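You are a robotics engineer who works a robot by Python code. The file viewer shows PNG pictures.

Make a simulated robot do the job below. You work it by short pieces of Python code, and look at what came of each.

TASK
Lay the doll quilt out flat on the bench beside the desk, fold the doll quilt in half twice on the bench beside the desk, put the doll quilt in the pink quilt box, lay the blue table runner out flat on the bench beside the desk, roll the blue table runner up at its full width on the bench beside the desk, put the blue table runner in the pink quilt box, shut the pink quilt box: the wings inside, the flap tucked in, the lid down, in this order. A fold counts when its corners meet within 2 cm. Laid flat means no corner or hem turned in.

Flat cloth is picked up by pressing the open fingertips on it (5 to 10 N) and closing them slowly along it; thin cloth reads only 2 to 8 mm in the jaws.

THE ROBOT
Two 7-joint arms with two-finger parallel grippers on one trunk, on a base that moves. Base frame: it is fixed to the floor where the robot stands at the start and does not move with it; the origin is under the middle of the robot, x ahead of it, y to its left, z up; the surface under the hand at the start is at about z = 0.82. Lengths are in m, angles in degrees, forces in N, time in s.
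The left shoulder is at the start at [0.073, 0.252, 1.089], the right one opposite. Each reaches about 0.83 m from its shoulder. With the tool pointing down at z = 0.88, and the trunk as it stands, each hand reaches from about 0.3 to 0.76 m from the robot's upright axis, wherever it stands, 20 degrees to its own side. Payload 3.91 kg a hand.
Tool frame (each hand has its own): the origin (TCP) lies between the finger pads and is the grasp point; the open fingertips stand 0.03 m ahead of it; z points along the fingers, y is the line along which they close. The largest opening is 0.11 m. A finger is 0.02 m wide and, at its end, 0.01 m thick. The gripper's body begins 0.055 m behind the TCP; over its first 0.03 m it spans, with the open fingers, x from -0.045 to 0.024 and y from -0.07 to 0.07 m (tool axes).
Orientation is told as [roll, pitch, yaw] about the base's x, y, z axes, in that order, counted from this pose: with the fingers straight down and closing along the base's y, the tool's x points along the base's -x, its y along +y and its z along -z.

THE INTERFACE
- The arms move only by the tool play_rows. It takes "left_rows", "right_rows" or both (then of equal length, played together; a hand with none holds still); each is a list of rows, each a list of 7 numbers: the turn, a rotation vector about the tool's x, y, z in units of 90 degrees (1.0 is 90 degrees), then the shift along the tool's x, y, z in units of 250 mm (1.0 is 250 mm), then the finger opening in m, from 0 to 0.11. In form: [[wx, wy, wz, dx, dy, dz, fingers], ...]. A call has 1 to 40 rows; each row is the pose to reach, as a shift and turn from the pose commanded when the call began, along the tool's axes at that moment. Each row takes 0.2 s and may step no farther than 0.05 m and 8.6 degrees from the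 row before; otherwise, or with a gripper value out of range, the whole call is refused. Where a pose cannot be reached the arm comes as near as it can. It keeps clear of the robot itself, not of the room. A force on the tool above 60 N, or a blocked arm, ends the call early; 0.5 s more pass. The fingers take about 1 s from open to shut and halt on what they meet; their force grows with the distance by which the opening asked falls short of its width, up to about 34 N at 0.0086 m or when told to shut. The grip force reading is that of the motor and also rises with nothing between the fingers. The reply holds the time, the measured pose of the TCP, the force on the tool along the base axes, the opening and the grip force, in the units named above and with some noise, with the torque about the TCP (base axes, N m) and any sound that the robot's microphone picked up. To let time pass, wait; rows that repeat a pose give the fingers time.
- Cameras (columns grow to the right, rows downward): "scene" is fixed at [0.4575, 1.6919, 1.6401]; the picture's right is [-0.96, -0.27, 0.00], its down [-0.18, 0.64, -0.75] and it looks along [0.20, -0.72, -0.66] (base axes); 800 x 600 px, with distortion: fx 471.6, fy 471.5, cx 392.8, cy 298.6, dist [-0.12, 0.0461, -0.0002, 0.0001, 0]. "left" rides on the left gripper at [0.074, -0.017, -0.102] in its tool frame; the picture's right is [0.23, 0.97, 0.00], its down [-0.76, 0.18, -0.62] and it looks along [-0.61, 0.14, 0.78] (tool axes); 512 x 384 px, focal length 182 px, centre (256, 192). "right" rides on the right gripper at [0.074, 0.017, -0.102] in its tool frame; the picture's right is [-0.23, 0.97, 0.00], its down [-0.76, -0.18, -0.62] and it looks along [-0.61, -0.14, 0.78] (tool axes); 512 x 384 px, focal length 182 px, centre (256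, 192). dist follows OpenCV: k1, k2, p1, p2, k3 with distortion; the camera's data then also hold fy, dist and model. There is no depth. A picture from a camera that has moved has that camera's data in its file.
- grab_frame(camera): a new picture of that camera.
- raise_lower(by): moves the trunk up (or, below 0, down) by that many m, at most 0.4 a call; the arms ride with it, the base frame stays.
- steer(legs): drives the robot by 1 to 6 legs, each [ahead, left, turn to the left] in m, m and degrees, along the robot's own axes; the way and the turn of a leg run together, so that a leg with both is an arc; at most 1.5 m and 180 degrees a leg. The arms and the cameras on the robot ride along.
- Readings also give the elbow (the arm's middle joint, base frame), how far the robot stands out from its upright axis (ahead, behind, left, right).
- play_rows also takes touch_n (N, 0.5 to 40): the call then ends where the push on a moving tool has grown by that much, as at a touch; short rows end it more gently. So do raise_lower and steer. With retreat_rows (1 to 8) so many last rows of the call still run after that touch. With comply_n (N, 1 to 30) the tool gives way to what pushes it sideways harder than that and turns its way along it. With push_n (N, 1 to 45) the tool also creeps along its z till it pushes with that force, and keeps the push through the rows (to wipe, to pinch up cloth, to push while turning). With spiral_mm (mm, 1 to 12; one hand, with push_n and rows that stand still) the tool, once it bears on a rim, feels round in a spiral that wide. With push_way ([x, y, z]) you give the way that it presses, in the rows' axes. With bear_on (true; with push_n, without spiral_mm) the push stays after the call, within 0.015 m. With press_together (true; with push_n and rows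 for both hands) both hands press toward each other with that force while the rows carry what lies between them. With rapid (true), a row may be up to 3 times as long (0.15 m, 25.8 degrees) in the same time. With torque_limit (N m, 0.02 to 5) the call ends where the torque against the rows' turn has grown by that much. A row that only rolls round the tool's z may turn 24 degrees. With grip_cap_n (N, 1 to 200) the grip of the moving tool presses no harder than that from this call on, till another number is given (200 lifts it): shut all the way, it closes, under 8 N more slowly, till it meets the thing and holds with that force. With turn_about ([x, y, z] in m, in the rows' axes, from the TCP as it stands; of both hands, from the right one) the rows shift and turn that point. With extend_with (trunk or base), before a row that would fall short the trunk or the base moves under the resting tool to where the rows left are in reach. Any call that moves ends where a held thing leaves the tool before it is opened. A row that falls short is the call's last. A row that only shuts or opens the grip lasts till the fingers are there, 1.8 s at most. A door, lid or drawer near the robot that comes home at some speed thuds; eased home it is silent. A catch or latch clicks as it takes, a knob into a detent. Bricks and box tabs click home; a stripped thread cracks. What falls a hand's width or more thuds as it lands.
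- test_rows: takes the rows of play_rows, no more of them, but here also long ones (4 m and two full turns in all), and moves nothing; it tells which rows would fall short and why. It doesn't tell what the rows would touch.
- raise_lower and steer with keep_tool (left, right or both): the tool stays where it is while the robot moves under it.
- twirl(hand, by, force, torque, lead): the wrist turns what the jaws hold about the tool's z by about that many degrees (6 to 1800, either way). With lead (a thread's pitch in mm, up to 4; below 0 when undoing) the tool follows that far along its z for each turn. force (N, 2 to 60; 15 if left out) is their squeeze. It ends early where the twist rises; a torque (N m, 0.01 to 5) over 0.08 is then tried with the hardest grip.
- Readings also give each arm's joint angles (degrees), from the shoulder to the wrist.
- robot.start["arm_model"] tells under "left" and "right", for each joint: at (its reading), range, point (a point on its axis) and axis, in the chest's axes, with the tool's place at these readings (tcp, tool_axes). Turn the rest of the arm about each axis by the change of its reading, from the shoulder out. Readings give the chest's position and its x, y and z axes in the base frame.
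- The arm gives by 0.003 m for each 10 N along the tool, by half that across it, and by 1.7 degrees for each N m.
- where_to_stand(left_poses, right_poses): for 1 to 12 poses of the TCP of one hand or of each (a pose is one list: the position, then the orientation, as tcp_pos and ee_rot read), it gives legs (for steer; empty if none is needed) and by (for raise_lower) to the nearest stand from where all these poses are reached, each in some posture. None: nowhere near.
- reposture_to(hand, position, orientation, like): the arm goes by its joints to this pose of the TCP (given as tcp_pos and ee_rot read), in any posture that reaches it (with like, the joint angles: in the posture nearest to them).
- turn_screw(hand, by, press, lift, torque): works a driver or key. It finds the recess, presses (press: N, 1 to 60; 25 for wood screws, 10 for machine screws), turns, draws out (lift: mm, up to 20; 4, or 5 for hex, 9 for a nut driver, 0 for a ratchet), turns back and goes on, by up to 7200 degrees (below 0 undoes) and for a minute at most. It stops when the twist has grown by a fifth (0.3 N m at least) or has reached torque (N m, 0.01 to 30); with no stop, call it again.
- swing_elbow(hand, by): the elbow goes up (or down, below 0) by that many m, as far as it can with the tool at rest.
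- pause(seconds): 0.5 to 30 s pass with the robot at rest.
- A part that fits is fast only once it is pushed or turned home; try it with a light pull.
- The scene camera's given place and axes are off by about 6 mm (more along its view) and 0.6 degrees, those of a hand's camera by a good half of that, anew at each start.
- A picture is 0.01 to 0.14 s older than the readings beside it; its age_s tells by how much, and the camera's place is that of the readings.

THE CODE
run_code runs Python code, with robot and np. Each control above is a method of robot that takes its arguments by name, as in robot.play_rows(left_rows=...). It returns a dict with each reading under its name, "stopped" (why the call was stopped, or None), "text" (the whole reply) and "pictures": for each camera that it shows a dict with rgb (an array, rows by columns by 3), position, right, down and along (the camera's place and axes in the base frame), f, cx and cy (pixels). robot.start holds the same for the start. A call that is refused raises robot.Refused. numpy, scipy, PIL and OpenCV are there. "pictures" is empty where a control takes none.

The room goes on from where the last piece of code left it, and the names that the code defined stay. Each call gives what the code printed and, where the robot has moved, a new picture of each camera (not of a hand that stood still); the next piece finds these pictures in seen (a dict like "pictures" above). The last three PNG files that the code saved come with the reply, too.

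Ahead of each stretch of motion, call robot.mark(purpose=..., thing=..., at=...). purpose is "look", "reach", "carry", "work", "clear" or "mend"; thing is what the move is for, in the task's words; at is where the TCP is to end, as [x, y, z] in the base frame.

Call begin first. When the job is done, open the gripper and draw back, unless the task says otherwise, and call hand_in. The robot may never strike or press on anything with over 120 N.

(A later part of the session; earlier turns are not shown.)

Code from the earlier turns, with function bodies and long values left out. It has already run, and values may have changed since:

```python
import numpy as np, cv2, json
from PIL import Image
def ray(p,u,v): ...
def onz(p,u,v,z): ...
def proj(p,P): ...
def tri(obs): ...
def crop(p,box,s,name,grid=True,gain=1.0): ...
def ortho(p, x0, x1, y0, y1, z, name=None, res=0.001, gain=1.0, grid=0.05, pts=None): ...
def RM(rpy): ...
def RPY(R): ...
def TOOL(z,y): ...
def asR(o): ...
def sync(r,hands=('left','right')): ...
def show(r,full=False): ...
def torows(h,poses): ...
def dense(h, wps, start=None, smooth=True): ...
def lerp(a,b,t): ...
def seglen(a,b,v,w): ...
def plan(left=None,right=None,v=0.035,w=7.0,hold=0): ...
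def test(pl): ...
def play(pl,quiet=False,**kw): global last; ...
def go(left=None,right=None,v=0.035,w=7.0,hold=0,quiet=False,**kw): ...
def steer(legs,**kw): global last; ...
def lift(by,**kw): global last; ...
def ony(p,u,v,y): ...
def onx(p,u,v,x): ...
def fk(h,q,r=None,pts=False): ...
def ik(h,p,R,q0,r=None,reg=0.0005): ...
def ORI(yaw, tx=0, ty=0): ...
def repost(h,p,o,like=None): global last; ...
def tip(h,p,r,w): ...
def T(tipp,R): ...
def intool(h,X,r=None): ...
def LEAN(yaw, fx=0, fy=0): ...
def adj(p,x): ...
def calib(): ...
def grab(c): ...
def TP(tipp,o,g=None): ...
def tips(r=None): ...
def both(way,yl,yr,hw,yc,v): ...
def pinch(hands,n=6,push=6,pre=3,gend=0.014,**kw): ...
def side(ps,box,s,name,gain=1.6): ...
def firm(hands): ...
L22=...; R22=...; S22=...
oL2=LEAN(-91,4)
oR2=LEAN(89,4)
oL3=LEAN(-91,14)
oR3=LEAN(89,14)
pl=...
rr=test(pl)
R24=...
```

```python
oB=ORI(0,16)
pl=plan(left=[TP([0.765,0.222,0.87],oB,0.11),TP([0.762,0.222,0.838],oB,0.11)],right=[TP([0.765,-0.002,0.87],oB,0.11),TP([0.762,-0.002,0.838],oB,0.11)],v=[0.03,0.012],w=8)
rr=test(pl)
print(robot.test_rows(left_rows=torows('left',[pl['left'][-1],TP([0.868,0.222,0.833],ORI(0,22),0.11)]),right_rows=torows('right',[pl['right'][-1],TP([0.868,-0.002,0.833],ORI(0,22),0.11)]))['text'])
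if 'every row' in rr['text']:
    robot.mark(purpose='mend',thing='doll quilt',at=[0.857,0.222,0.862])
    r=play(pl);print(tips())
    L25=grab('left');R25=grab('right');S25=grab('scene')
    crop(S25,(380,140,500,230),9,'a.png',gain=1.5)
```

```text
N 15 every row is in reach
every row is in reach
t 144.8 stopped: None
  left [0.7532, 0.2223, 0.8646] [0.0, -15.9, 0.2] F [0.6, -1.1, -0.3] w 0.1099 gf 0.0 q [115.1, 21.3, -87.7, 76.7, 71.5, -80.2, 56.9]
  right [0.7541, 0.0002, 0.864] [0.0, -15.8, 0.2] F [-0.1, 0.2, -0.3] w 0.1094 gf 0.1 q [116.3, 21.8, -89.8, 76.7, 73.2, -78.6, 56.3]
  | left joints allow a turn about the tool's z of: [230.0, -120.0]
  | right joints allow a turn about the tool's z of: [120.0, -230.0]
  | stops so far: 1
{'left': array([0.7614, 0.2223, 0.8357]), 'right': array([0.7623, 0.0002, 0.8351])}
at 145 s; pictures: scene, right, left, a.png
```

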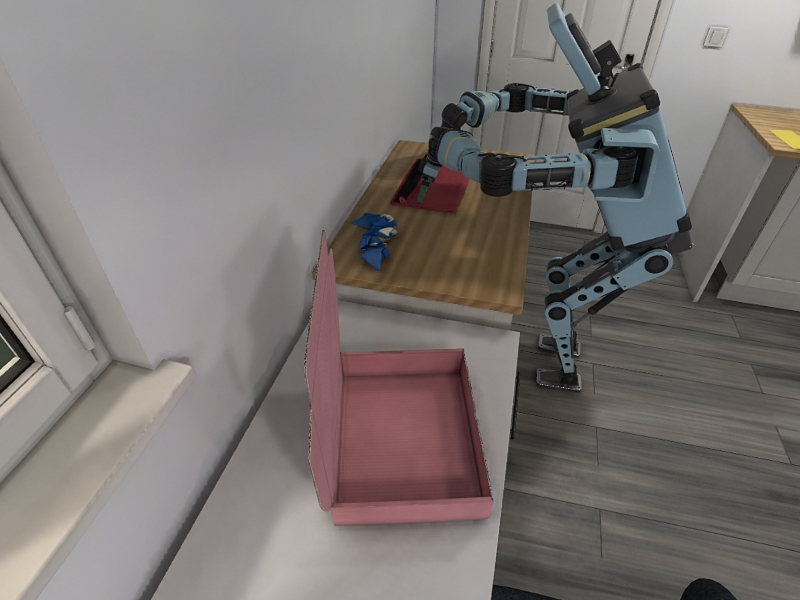

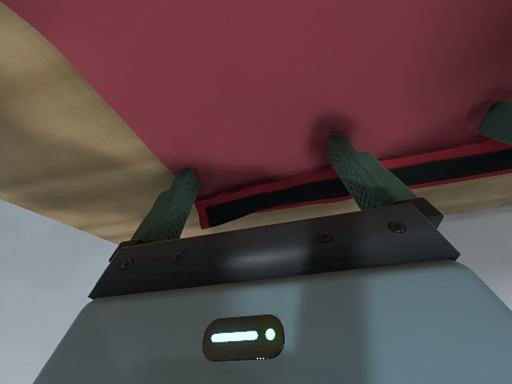

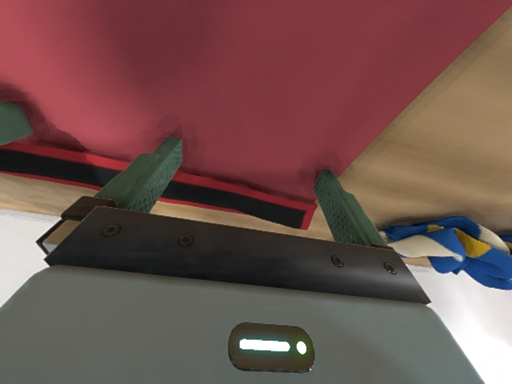

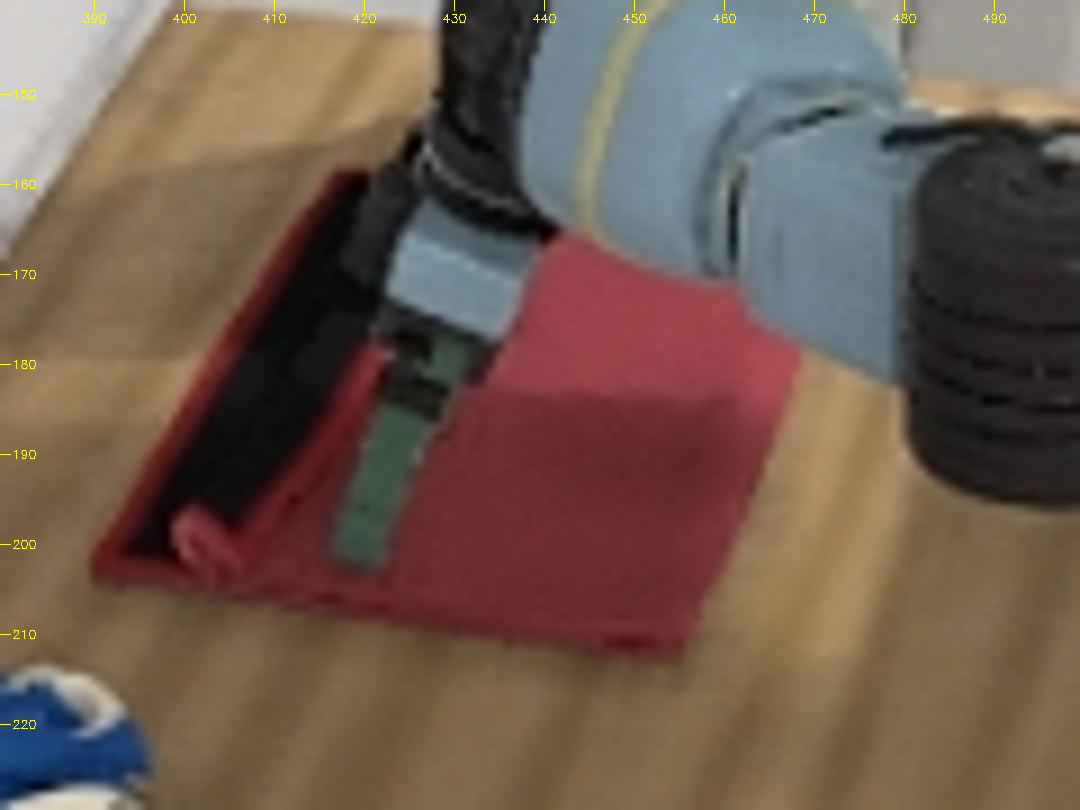

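```python
oB=ORI(0,18)
r=go(left=[TP([0.82,0.222,0.839],oB,0.11)],right=[TP([0.82,-0.002,0.839],oB,0.11)],v=0.008);print(tips())
S25=grab('scene');crop(S25,(380,140,500,230),9,'a.png',gain=1.5)
```

```text
t 146.9 stopped: None
  left [0.8109, 0.2242, 0.8656] [0.2, -18.2, 0.1] F [-0.1, -0.7, 0.3] w 0.1099 gf 0.1 q [115.7, 14.2, -87.7, 58.9, 72.0, -75.7, 46.7]
  right [0.811, -0.0006, 0.8658] [-0.1, -17.6, 0.3] F [-0.7, 0.2, 0.3] w 0.1094 gf 0.1 q [115.9, 14.3, -88.1, 58.2, 73.2, -75.5, 45.3]
  | left joints allow a turn about the tool's z of: [220.0, -130.0]
  | right joints allow a turn about the tool's z of: [130.0, -220.0]
  | stops so far: 1
{'left': array([0.8203, 0.2243, 0.8371]), 'right': array([ 0.8201, -0.0006,  0.8372])}
at 147 s; pictures: scene, right, left, a.png
```

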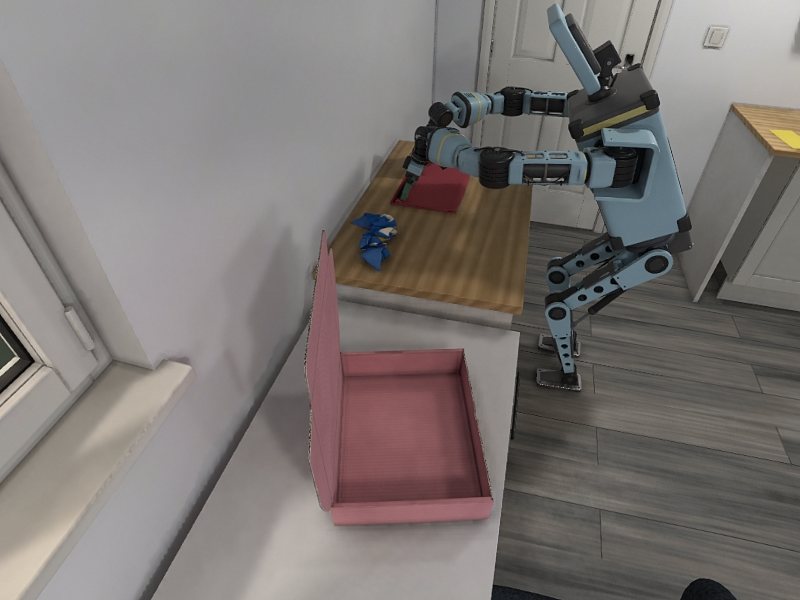

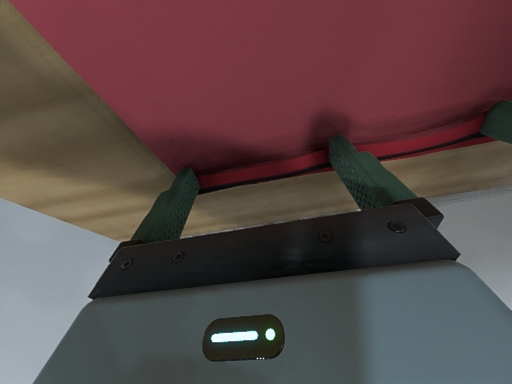

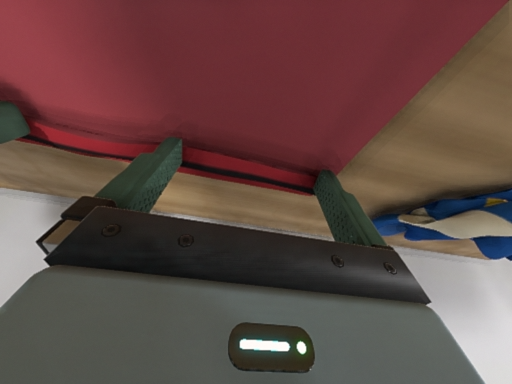

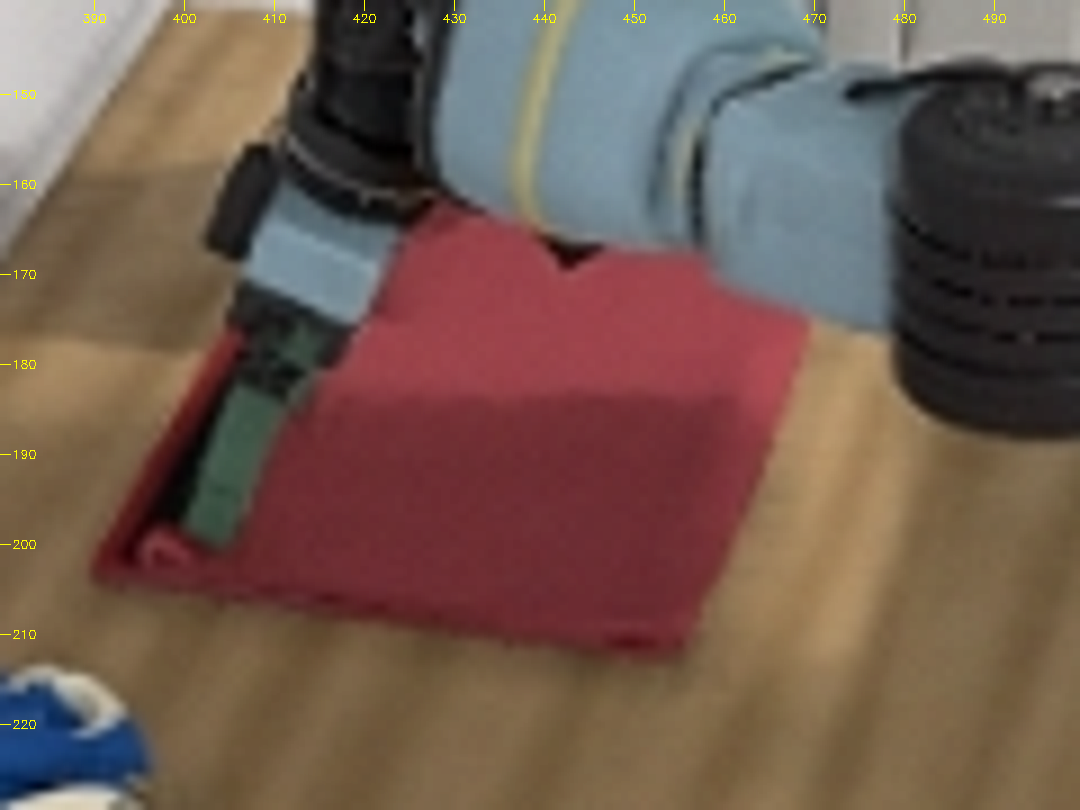

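```python
oB=ORI(0,22)
r=go(left=[TP([0.872,0.222,0.840],oB,0.11),TP([0.882,0.222,0.87],ORI(0,24),0.11),TP([0.82,0.222,0.97],ORI(0,12),0.08)],right=[TP([0.872,-0.002,0.840],oB,0.11),TP([0.882,-0.002,0.87],ORI(0,24),0.11),TP([0.82,-0.02,0.97],ORI(0,12),0.08)],v=[0.008,0.015,0.03]);print(tips())
L26=grab('left');R26=grab('right');S26=grab('scene')
a=ortho(L26,0.58,0.92,0.05,0.34,0.829,None,res=0.0004,gain=1.5,grid=0.02)
b=ortho(R26,0.58,0.92,-0.12,0.17,0.829,None,res=0.0004,gain=1.5,grid=0.02)
Image.fromarray(np.hstack([a,b])).save('b.png')
crop(S26,(380,140,500,230),9,'a.png',gain=1.5)
```

```text
t 150.2 stopped: None
  left [0.8129, 0.2241, 0.9977] [-0.1, -12.1, 0.0] F [-0.1, -0.1, 0.4] w 0.0801 gf 0.0 q [126.7, 8.0, -81.6, 44.9, 80.4, -91.1, 36.5]
  right [0.8128, -0.019, 0.9978] [-0.3, -12.1, 0.3] F [-0.4, 0.4, 0.4] w 0.0796 gf 0.0 q [127.2, 10.9, -83.8, 46.6, 82.5, -90.3, 35.1]
  | left joints allow a turn about the tool's z of: [200.0, -130.0]
  | right joints allow a turn about the tool's z of: [140.0, -200.0]
  | stops so far: 1
{'left': array([0.8192, 0.224 , 0.9684]), 'right': array([ 0.8191, -0.0191,  0.9685])}
at 150 s; pictures: scene, right, left, b.png, a.png
```

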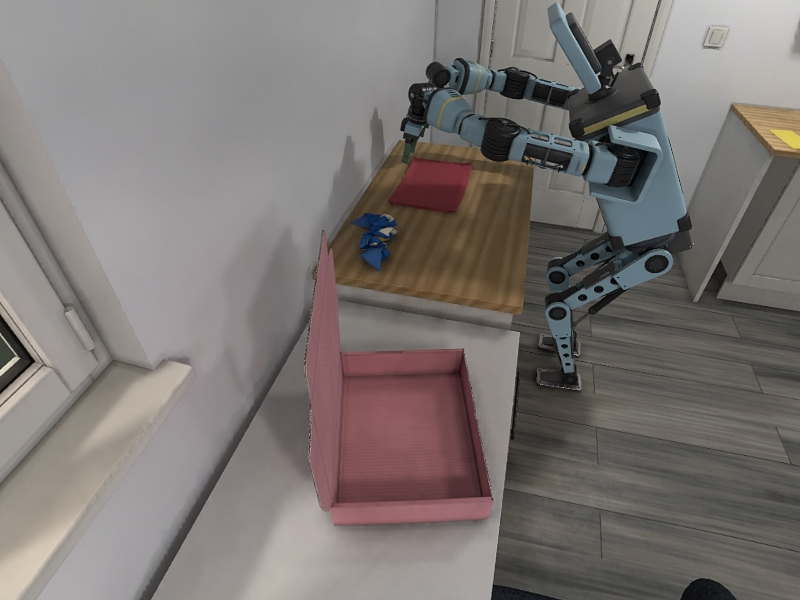

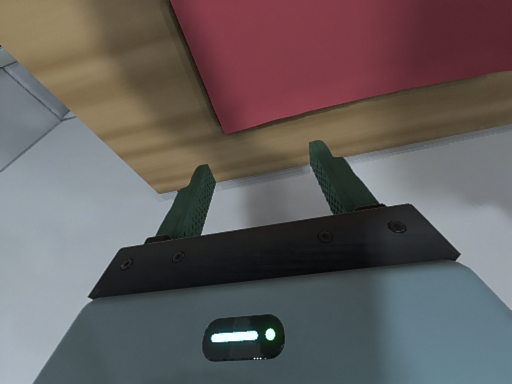

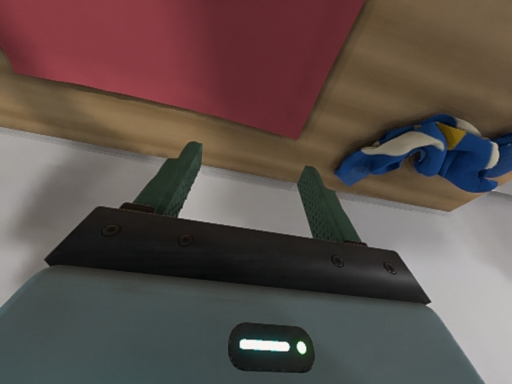

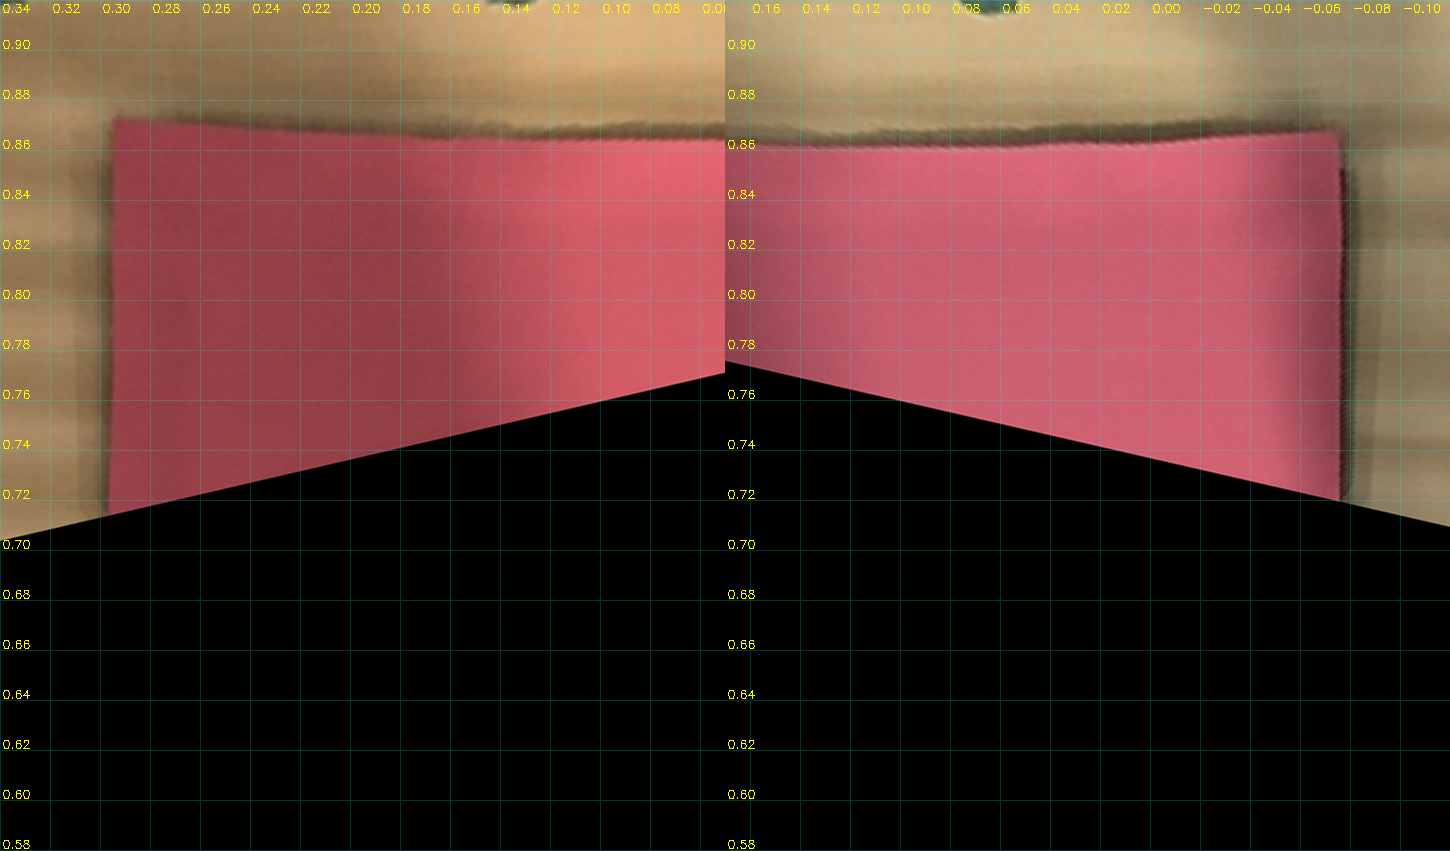

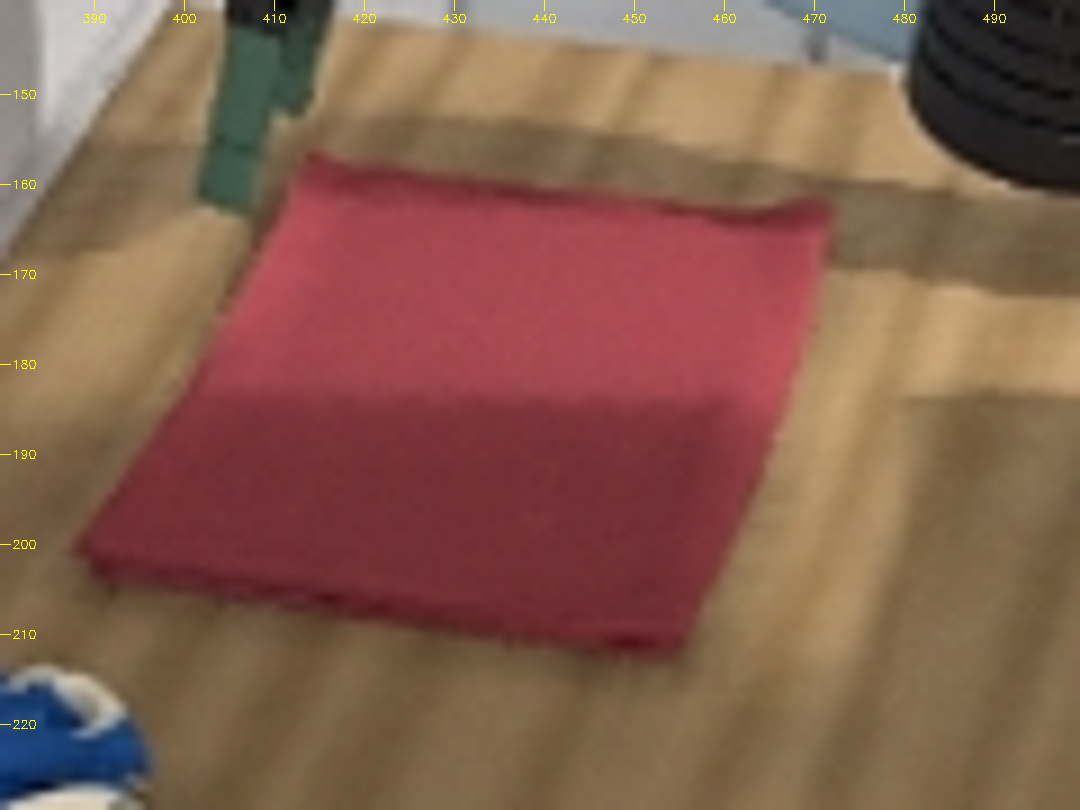

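```python
oR=ORI(0,13);oL=ORI(0,10)
pl=plan(left=[TP([0.69,0.09,0.95],ORI(0,10),0.05),TP([0.653,-0.046,0.875],oL,0.05)],right=[TP([0.835,-0.04,0.93],oR,0.05),TP([0.838,-0.046,0.875],oR,0.05)],v=[0.035,0.03])
rr=test(pl)
print(robot.test_rows(left_rows=torows('left',[pl['left'][-1],TP([0.653,-0.046,0.826],oL,0.05),TP([0.653,0.0,0.91],oL,0.0)]),right_rows=torows('right',[pl['right'][-1],TP([0.838,-0.046,0.826],oR,0.05),TP([0.838,0.0,0.91],oR,0.0)]))['text'])
```

```text
N 12 left hand would fall short: row 12 (row 12: the arm would meet the robot's body; short by 0.014 m and 0.0 degrees; no clear posture reaches the last pose from here; it does with the base 0.1 m ahead and 0.0 to the left; it does with the tool turned by [-15.0, 0.0, -3.0] degrees about the base axes; with extend_with the robot looks for a place from which the rows are in reach)
left hand would fall short: row 1, 2 (row 1: the arm would meet the robot's body; short by 0.016 m and 0.0 degrees; another posture of the arm reaches the last pose; with extend_with the robot looks for a place from which the rows are in reach)
right hand would fall short: row 2, 3 (row 2: the arm would meet the other arm; short by 0.02 m and 0.0 degrees; another posture of the arm reaches the last pose; with extend_with the robot looks for a place from which the rows are in reach)
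at 150 s; pictures: scene
```

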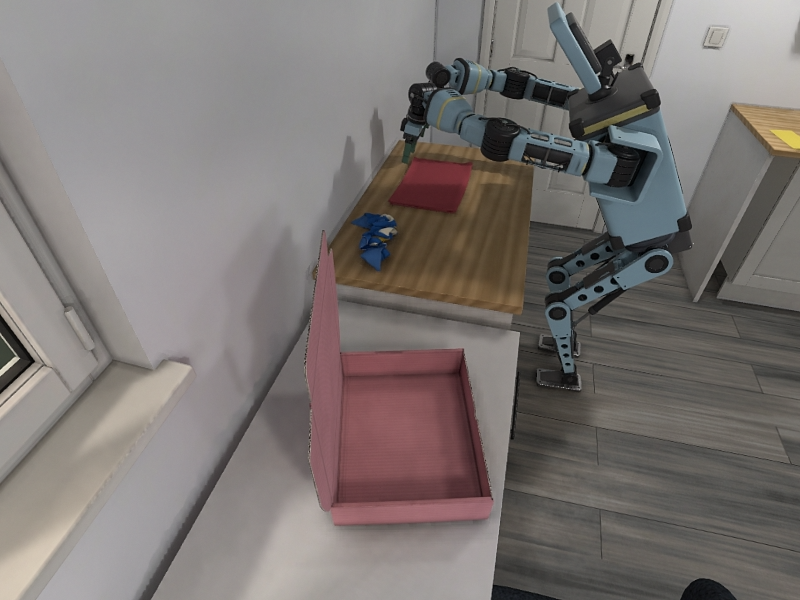

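```python
for tl,tr in((18,13),(25,13),(25,10),(30,13),(20,20)):
    oR=ORI(0,tr);oL=ORI(0,tl)
    pl=plan(left=[TP([0.69,0.09,0.95],oL,0.05),TP([0.655,-0.046,0.875],oL,0.05),TP([0.655,-0.046,0.826],oL,0.05),TP([0.655,0.0,0.91],oL,0.0)],right=[TP([0.835,-0.04,0.93],oR,0.05),TP([0.838,-0.046,0.875],oR,0.05),TP([0.838,-0.046,0.826],oR,0.05),TP([0.838,0.0,0.91],oR,0.0)],v=0.035)
    print(tl,tr);rr=test(pl)
```

```text
18 13
N 16 every row is in reach
25 13
N 16 every row is in reach
25 10
N 16 every row is in reach
30 13
N 16 every row is in reach
20 20
N 16 every row is in reach
at 150 s; pictures: scene
```

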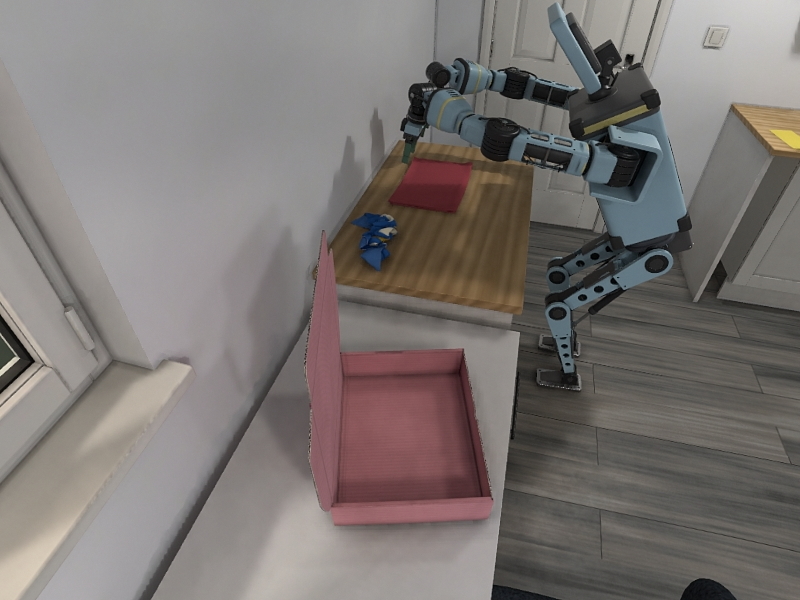

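```python
oR=ORI(0,13);oL=ORI(0,18)
pl=plan(left=[TP([0.69,0.09,0.95],oL,0.05),TP([0.657,-0.046,0.865],oL,0.05)],right=[TP([0.835,-0.04,0.93],oR,0.05),TP([0.838,-0.046,0.865],oR,0.05)],v=[0.035,0.03])
rr=test(pl)
if 'every row' in rr['text']:
    robot.mark(purpose='reach',thing='doll quilt',at=[0.83,-0.046,0.857])
    r=play(pl);print(tips())
    L27=grab('left');R27=grab('right')
    a=ortho(L27,0.58,0.76,-0.12,0.04,0.829,None,res=0.00025,gain=1.5,grid=0.02)
    b=ortho(R27,0.74,0.92,-0.12,0.04,0.829,None,res=0.00025,gain=1.5,grid=0.02)
    Image.fromarray(np.hstack([a,b])).save('b.png')
```

```text
N 12 every row is in reach
t 153.0 stopped: None
  left [0.6481, -0.0461, 0.8903] [0.4, -18.1, 0.2] F [-0.6, 0.5, -0.1] w 0.05 gf 0.1 q [118.6, -15.5, -90.1, 62.3, 70.3, -86.1, 78.8]
  right [0.8322, -0.0449, 0.8921] [0.1, -12.9, 0.1] F [-0.2, 0.5, -0.3] w 0.0496 gf 0.0 q [117.7, 12.5, -84.2, 44.4, 77.6, -80.5, 32.0]
  | left joints allow a turn about the tool's z of: [10.0, -100.0]
  | right joints allow a turn about the tool's z of: [140.0, -200.0]
  | stops so far: 1
{'left': array([ 0.6574, -0.0459,  0.8618]), 'right': array([ 0.8389, -0.0448,  0.8629])}
at 153 s; pictures: scene, right, left, b.png
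```

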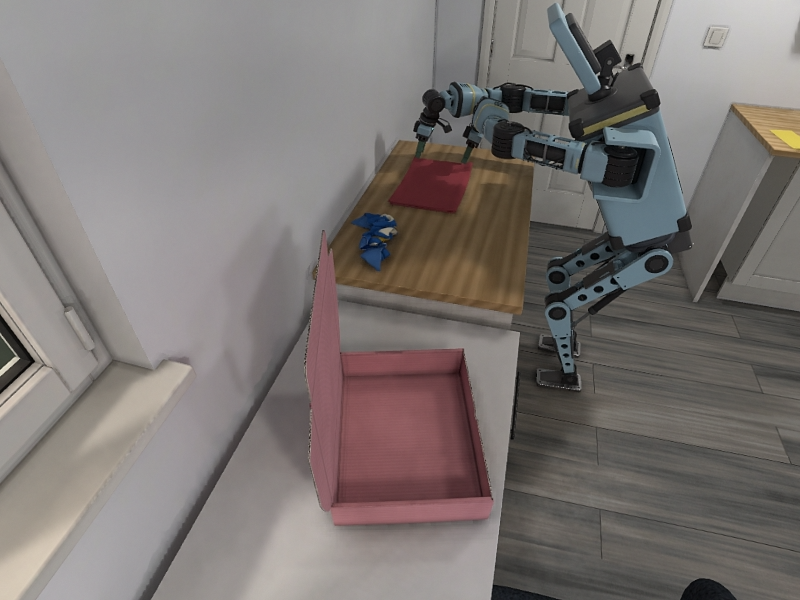

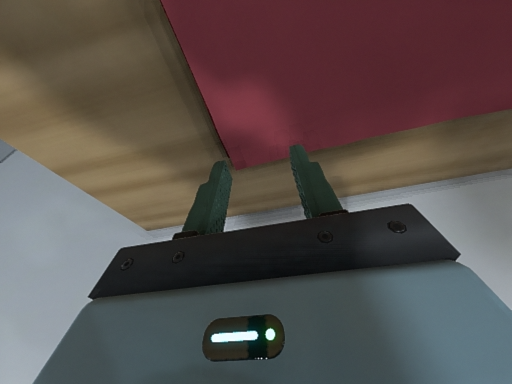

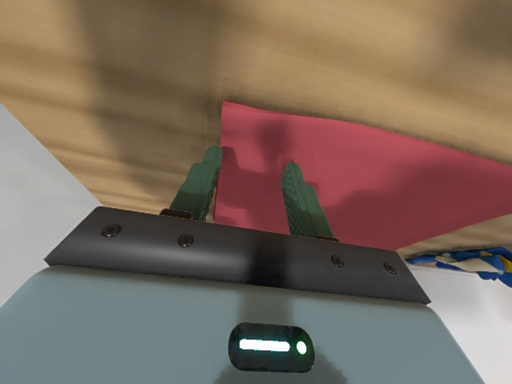

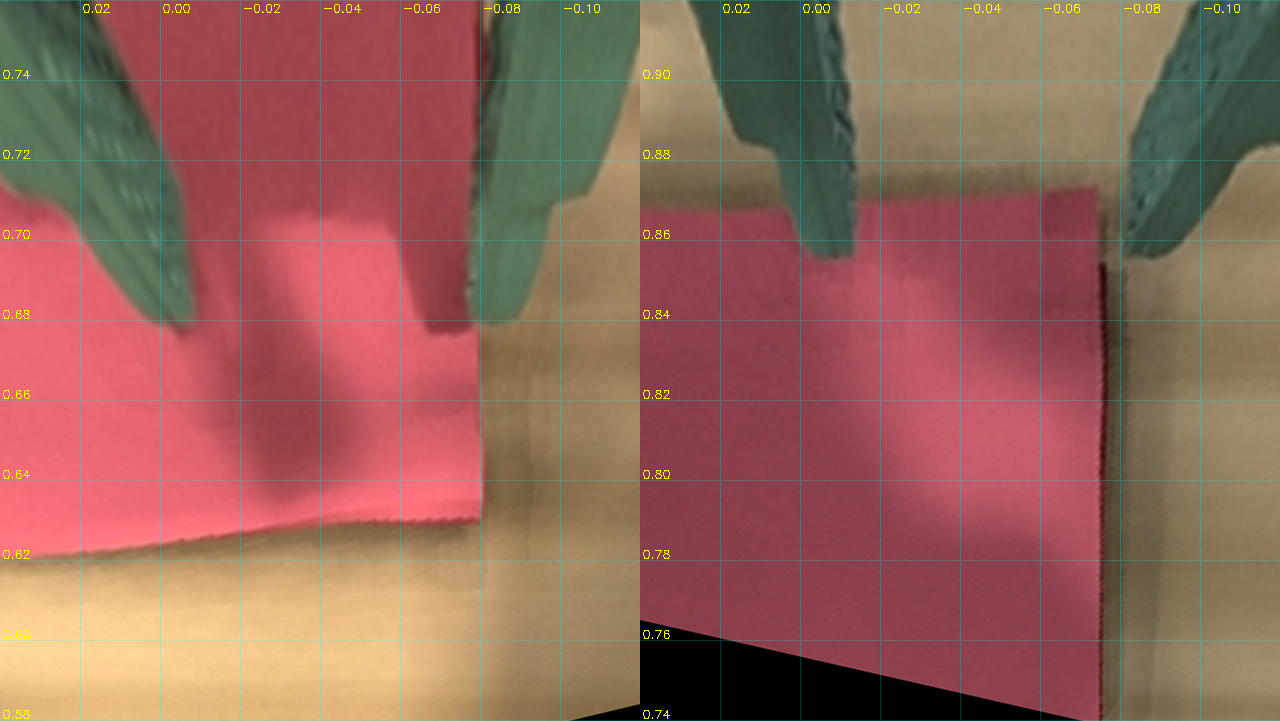

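```python
crop(R27,(205,135,265,185),14,'a.png',gain=1.8);crop(R26,(200,105,260,150),14,'b.png',gain=1.8)
print(tri([(R26,225,134),(R27,234.5,169)]))
print(tri([(L26,298,139.5),(S26,387.7,201)]))
print(tri([(R24,430.5,60.5),(L27,222.5,101)]))
```

```text
(array([ 0.861 , -0.0714,  0.8406]), [0.0002, 0.0002])
(array([0.8689, 0.2957, 0.8322]), [0.0009, 0.0009])
(array([ 0.6246, -0.0782,  0.8399]), [0.0006, 0.0006])
at 153 s; pictures: a.png, b.png
```

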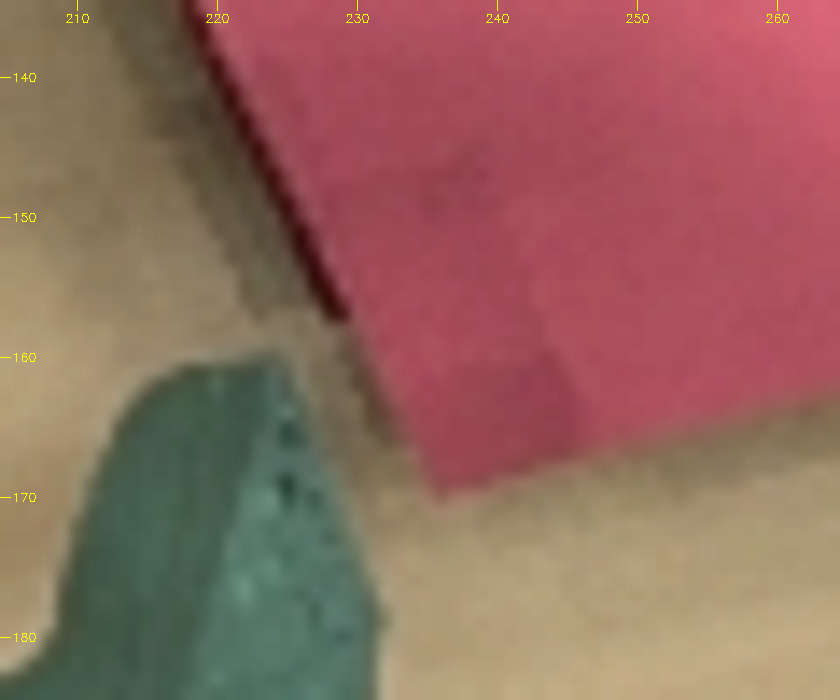

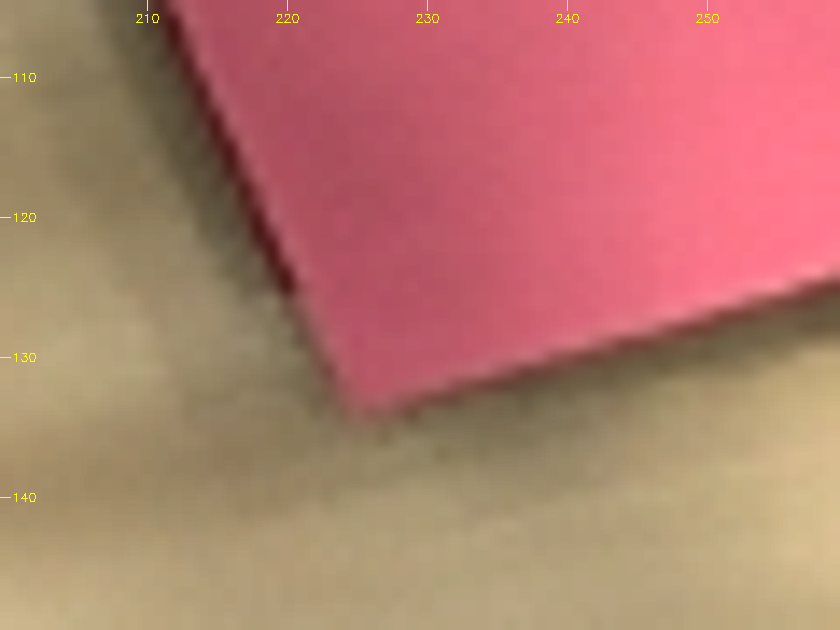

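```python
r=go(left=[TP([0.658,-0.044,0.845],oL,0.05),TP([0.658,-0.044,0.836],oL,0.05)],right=[TP([0.838,-0.043,0.845],oR,0.05),TP([0.838,-0.043,0.835],oR,0.05)],v=[0.012,0.005],quiet=True)
print(r['stopped'],tips(),r['left_force'],r['right_force'])
L28=grab('left');R28=grab('right')
r=pinch(['left','right'],n=5,push=7,gend=0.018,grip_cap_n=30);print(tips())
L29=grab('left');R29=grab('right')
side([L28,R28],(180,90,340,230),4,'a.png');side([L29,R29],(180,90,340,230),4,'b.png')
```

```text
None {'left': array([ 0.6584, -0.0432,  0.8349]), 'right': array([ 0.8388, -0.0418,  0.8325])} [-0.4, 0.3, 0.2] [-1.4, 0.2, 0.5]
t 157.9 stopped: None
  left [0.6507, -0.0428, 0.8587] [-0.1, -18.6, 0.3] F [1.9, -0.9, 6.4] w 0.0059 gf 33.3 q [114.7, -15.3, -92.1, 61.4, 67.2, -82.9, 78.8]
  right [0.8345, -0.0403, 0.8586] [0.1, -13.0, 0.1] F [-1.7, 0.7, 6.5] w 0.0058 gf 31.9 q [114.6, 11.0, -85.6, 41.9, 77.2, -76.7, 31.5]
  | left joints allow a turn about the tool's z of: [50.0, -100.0]
  | right joints allow a turn about the tool's z of: [140.0, -200.0]
  | stops so far: 1
{'left': array([ 0.6603, -0.0428,  0.8303]), 'right': array([ 0.8412, -0.0402,  0.8294])}
at 158 s; pictures: scene, right, left, a.png, b.png
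```

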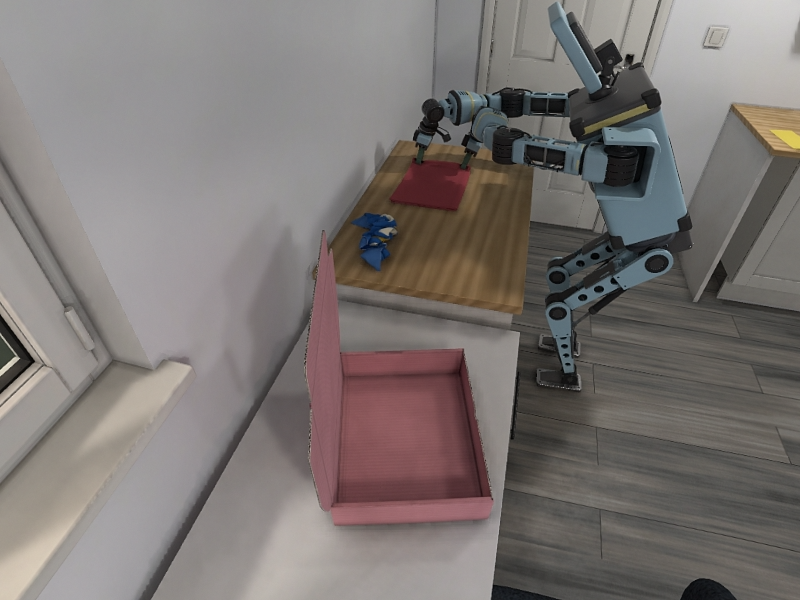

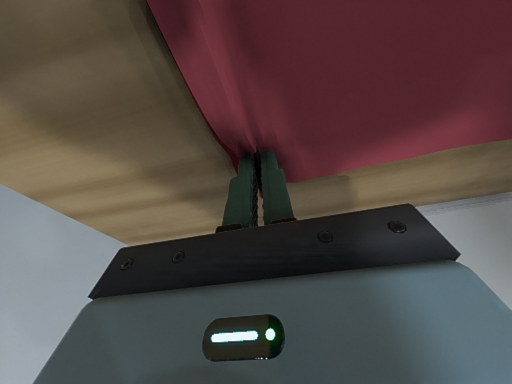

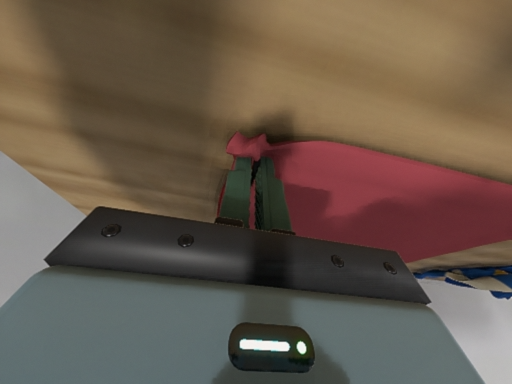

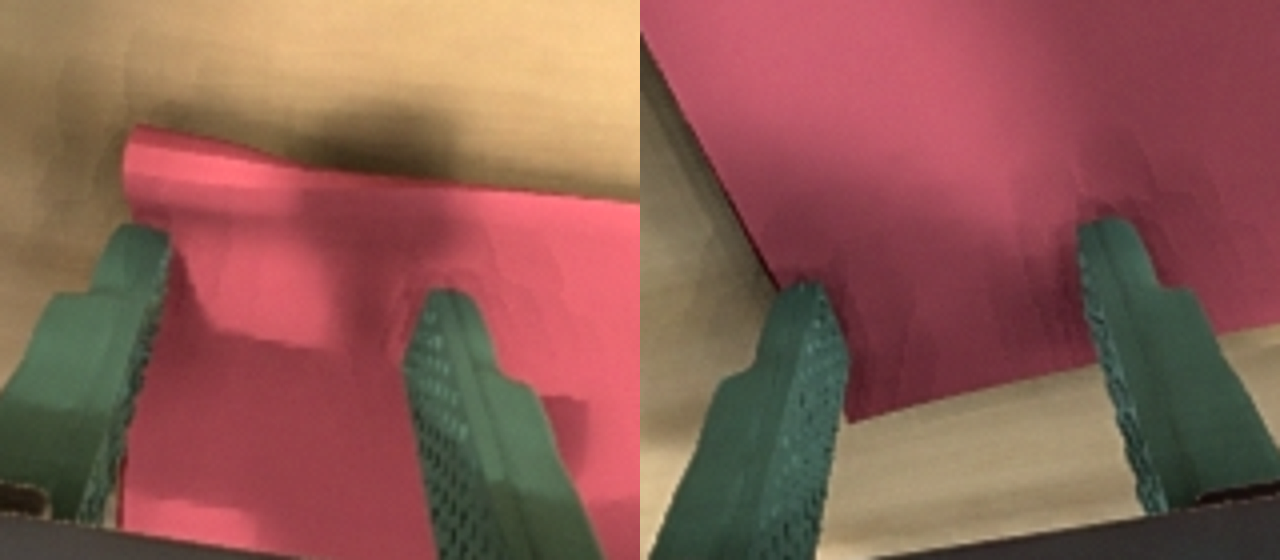

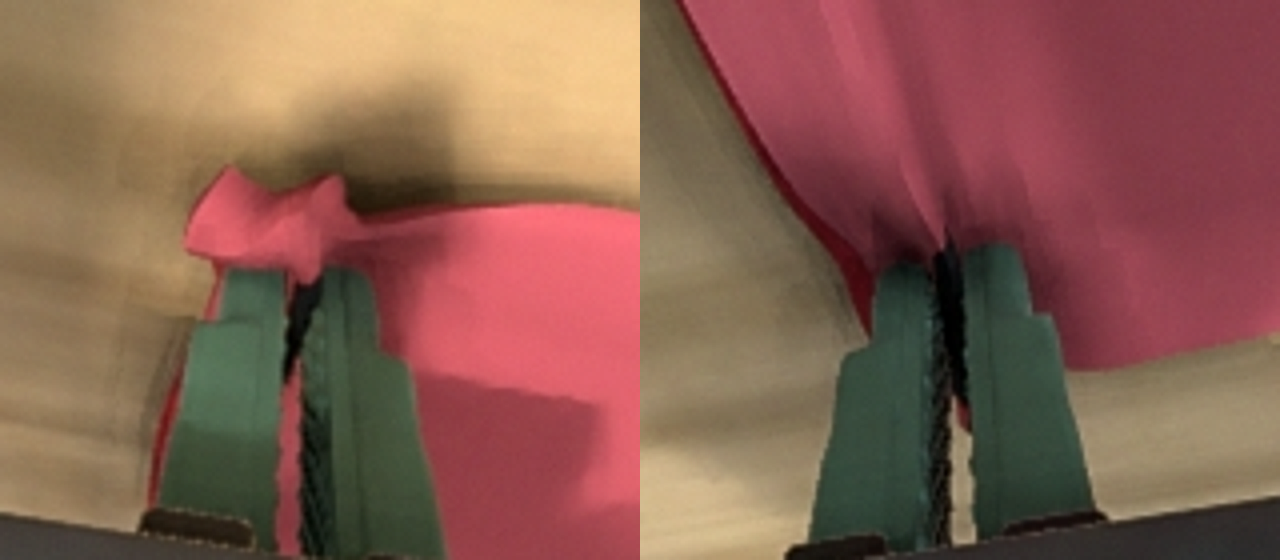

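```python
robot.mark(purpose='work',thing='doll quilt',at=[0.83,0.24,0.875])
pl=plan(left=[TP([0.660,-0.040,0.842],oL,0.0),TP([0.660,0.015,0.905],oL,0.0)],right=[TP([0.841,-0.038,0.841],oR,0.0),TP([0.841,0.017,0.905],ORI(0,15),0.0)],v=[0.006,0.014])
rr=test(pl)
if 'every row' in rr['text']:
    r=play(pl);print(tips())
    L30=grab('left');R30=grab('right');S30=grab('scene')
    side([L30,R30],(150,60,370,230),3,'b.png');crop(S30,(380,130,500,220),9,'a.png',gain=1.5)
```

```text
N 10 every row is in reach
t 160.4 stopped: None
  left [0.6523, 0.0154, 0.929] [0.1, -17.3, 0.1] F [-0.2, 0.1, -0.8] w 0.0056 gf 32.3 q [120.1, -4.4, -85.8, 75.4, 71.4, -90.9, 79.1]
  right [0.8337, 0.0159, 0.93] [0.1, -14.8, 0.1] F [-0.8, -0.7, 0.2] w 0.0043 gf 28.3 q [120.4, 4.5, -83.1, 39.7, 76.2, -82.2, 35.0]
  | left joints allow a turn about the tool's z of: [180.0, -100.0]
  | right joints allow a turn about the tool's z of: [140.0, -200.0]
  | stops so far: 1
{'left': array([0.6612, 0.0155, 0.9004]), 'right': array([0.8414, 0.016 , 0.901 ])}
at 160 s; pictures: scene, right, left, b.png, a.png
```

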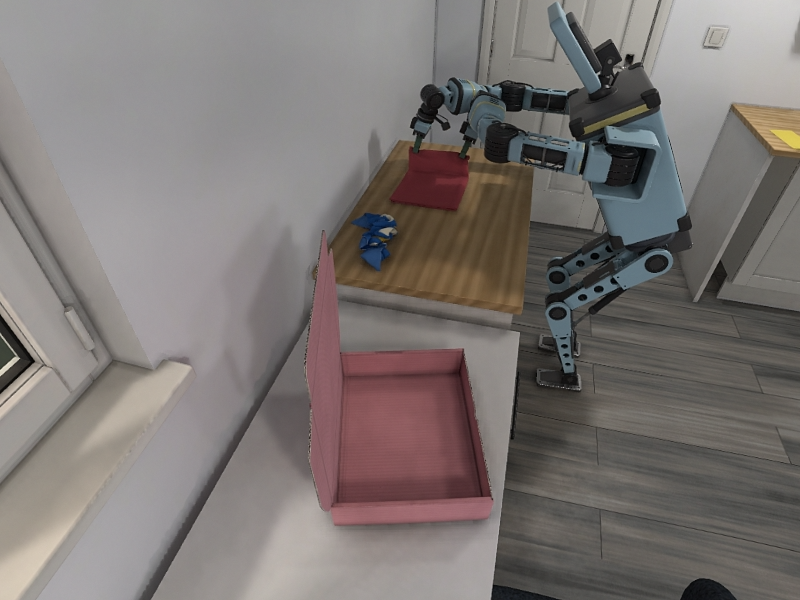

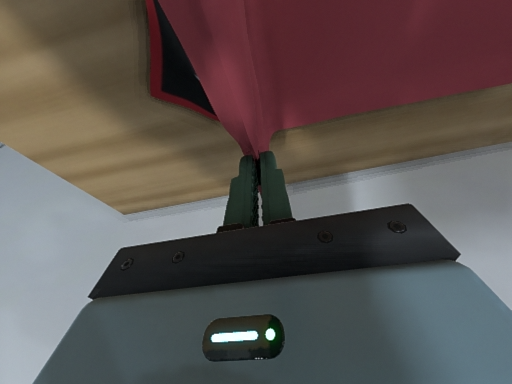

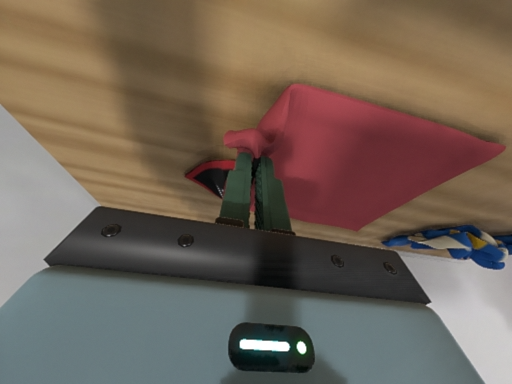

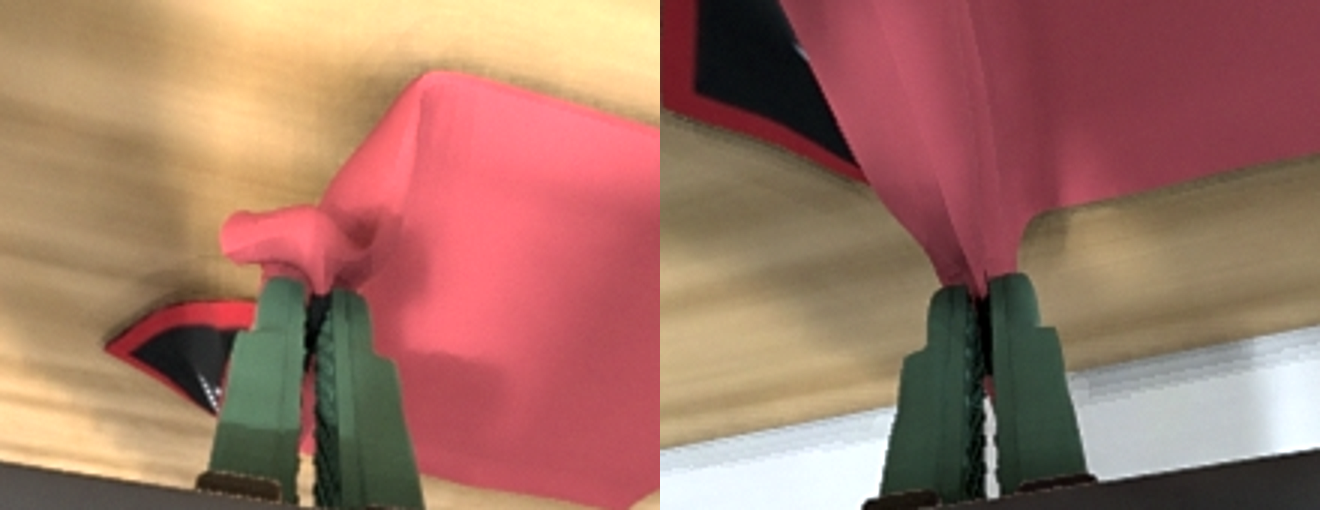

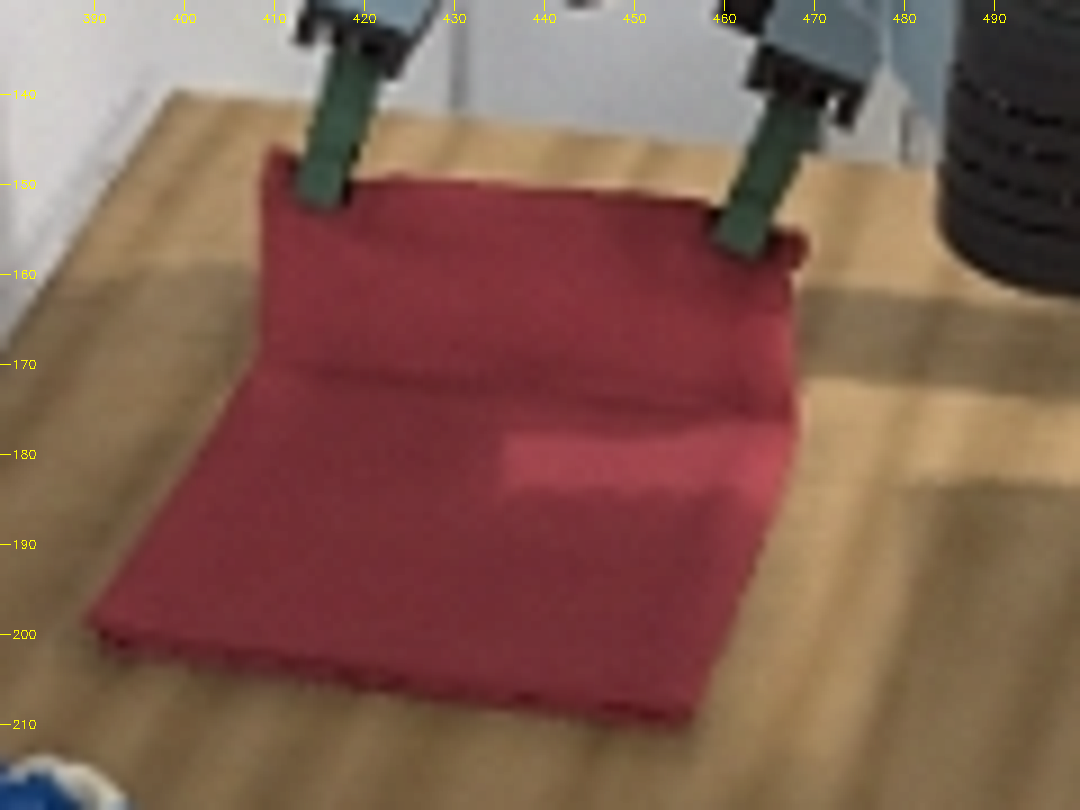

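```python
print('bottom corner',onz(R30,151,95,0.825),tri([(R30,151,95),(L30,185,177)]))
robot.mark(purpose='mend',thing='doll quilt',at=[0.834,-0.047,0.868])
pl=plan(left=[TP([0.659,-0.035,0.856],oL,0.0),TP([0.659,-0.052,0.840],oL,0.0)],right=[TP([0.840,-0.035,0.856],oR,0.0),TP([0.840,-0.050,0.841],oR,0.0)],v=[0.014,0.008])
rr=test(pl)
if 'every row' in rr['text']:
    r=play(pl);print(tips())
    L30=grab('left');R31=grab('right');S30=grab('scene')
    side([L30,R31],(150,60,370,230),3,'b.png');crop(S30,(380,130,500,220),9,'a.png',gain=1.5)
```

```text
bottom corner [ 0.7966 -0.0733  0.825 ] (array([ 0.7958, -0.0731,  0.8294]), [0.0021, 0.0021])
N 9 left hand would fall short: row 9 (row 9: the arm would meet the robot's body; short by 0.008 m and 0.0 degrees; no clear posture reaches the last pose from here; it does with the base 0.0 m ahead and -0.1 to the left; it does with the tool turned by [-14.0, 0.0, -5.0] degrees about the base axes; with extend_with the robot looks for a place from which the rows are in reach)
at 160 s; pictures: scene
```

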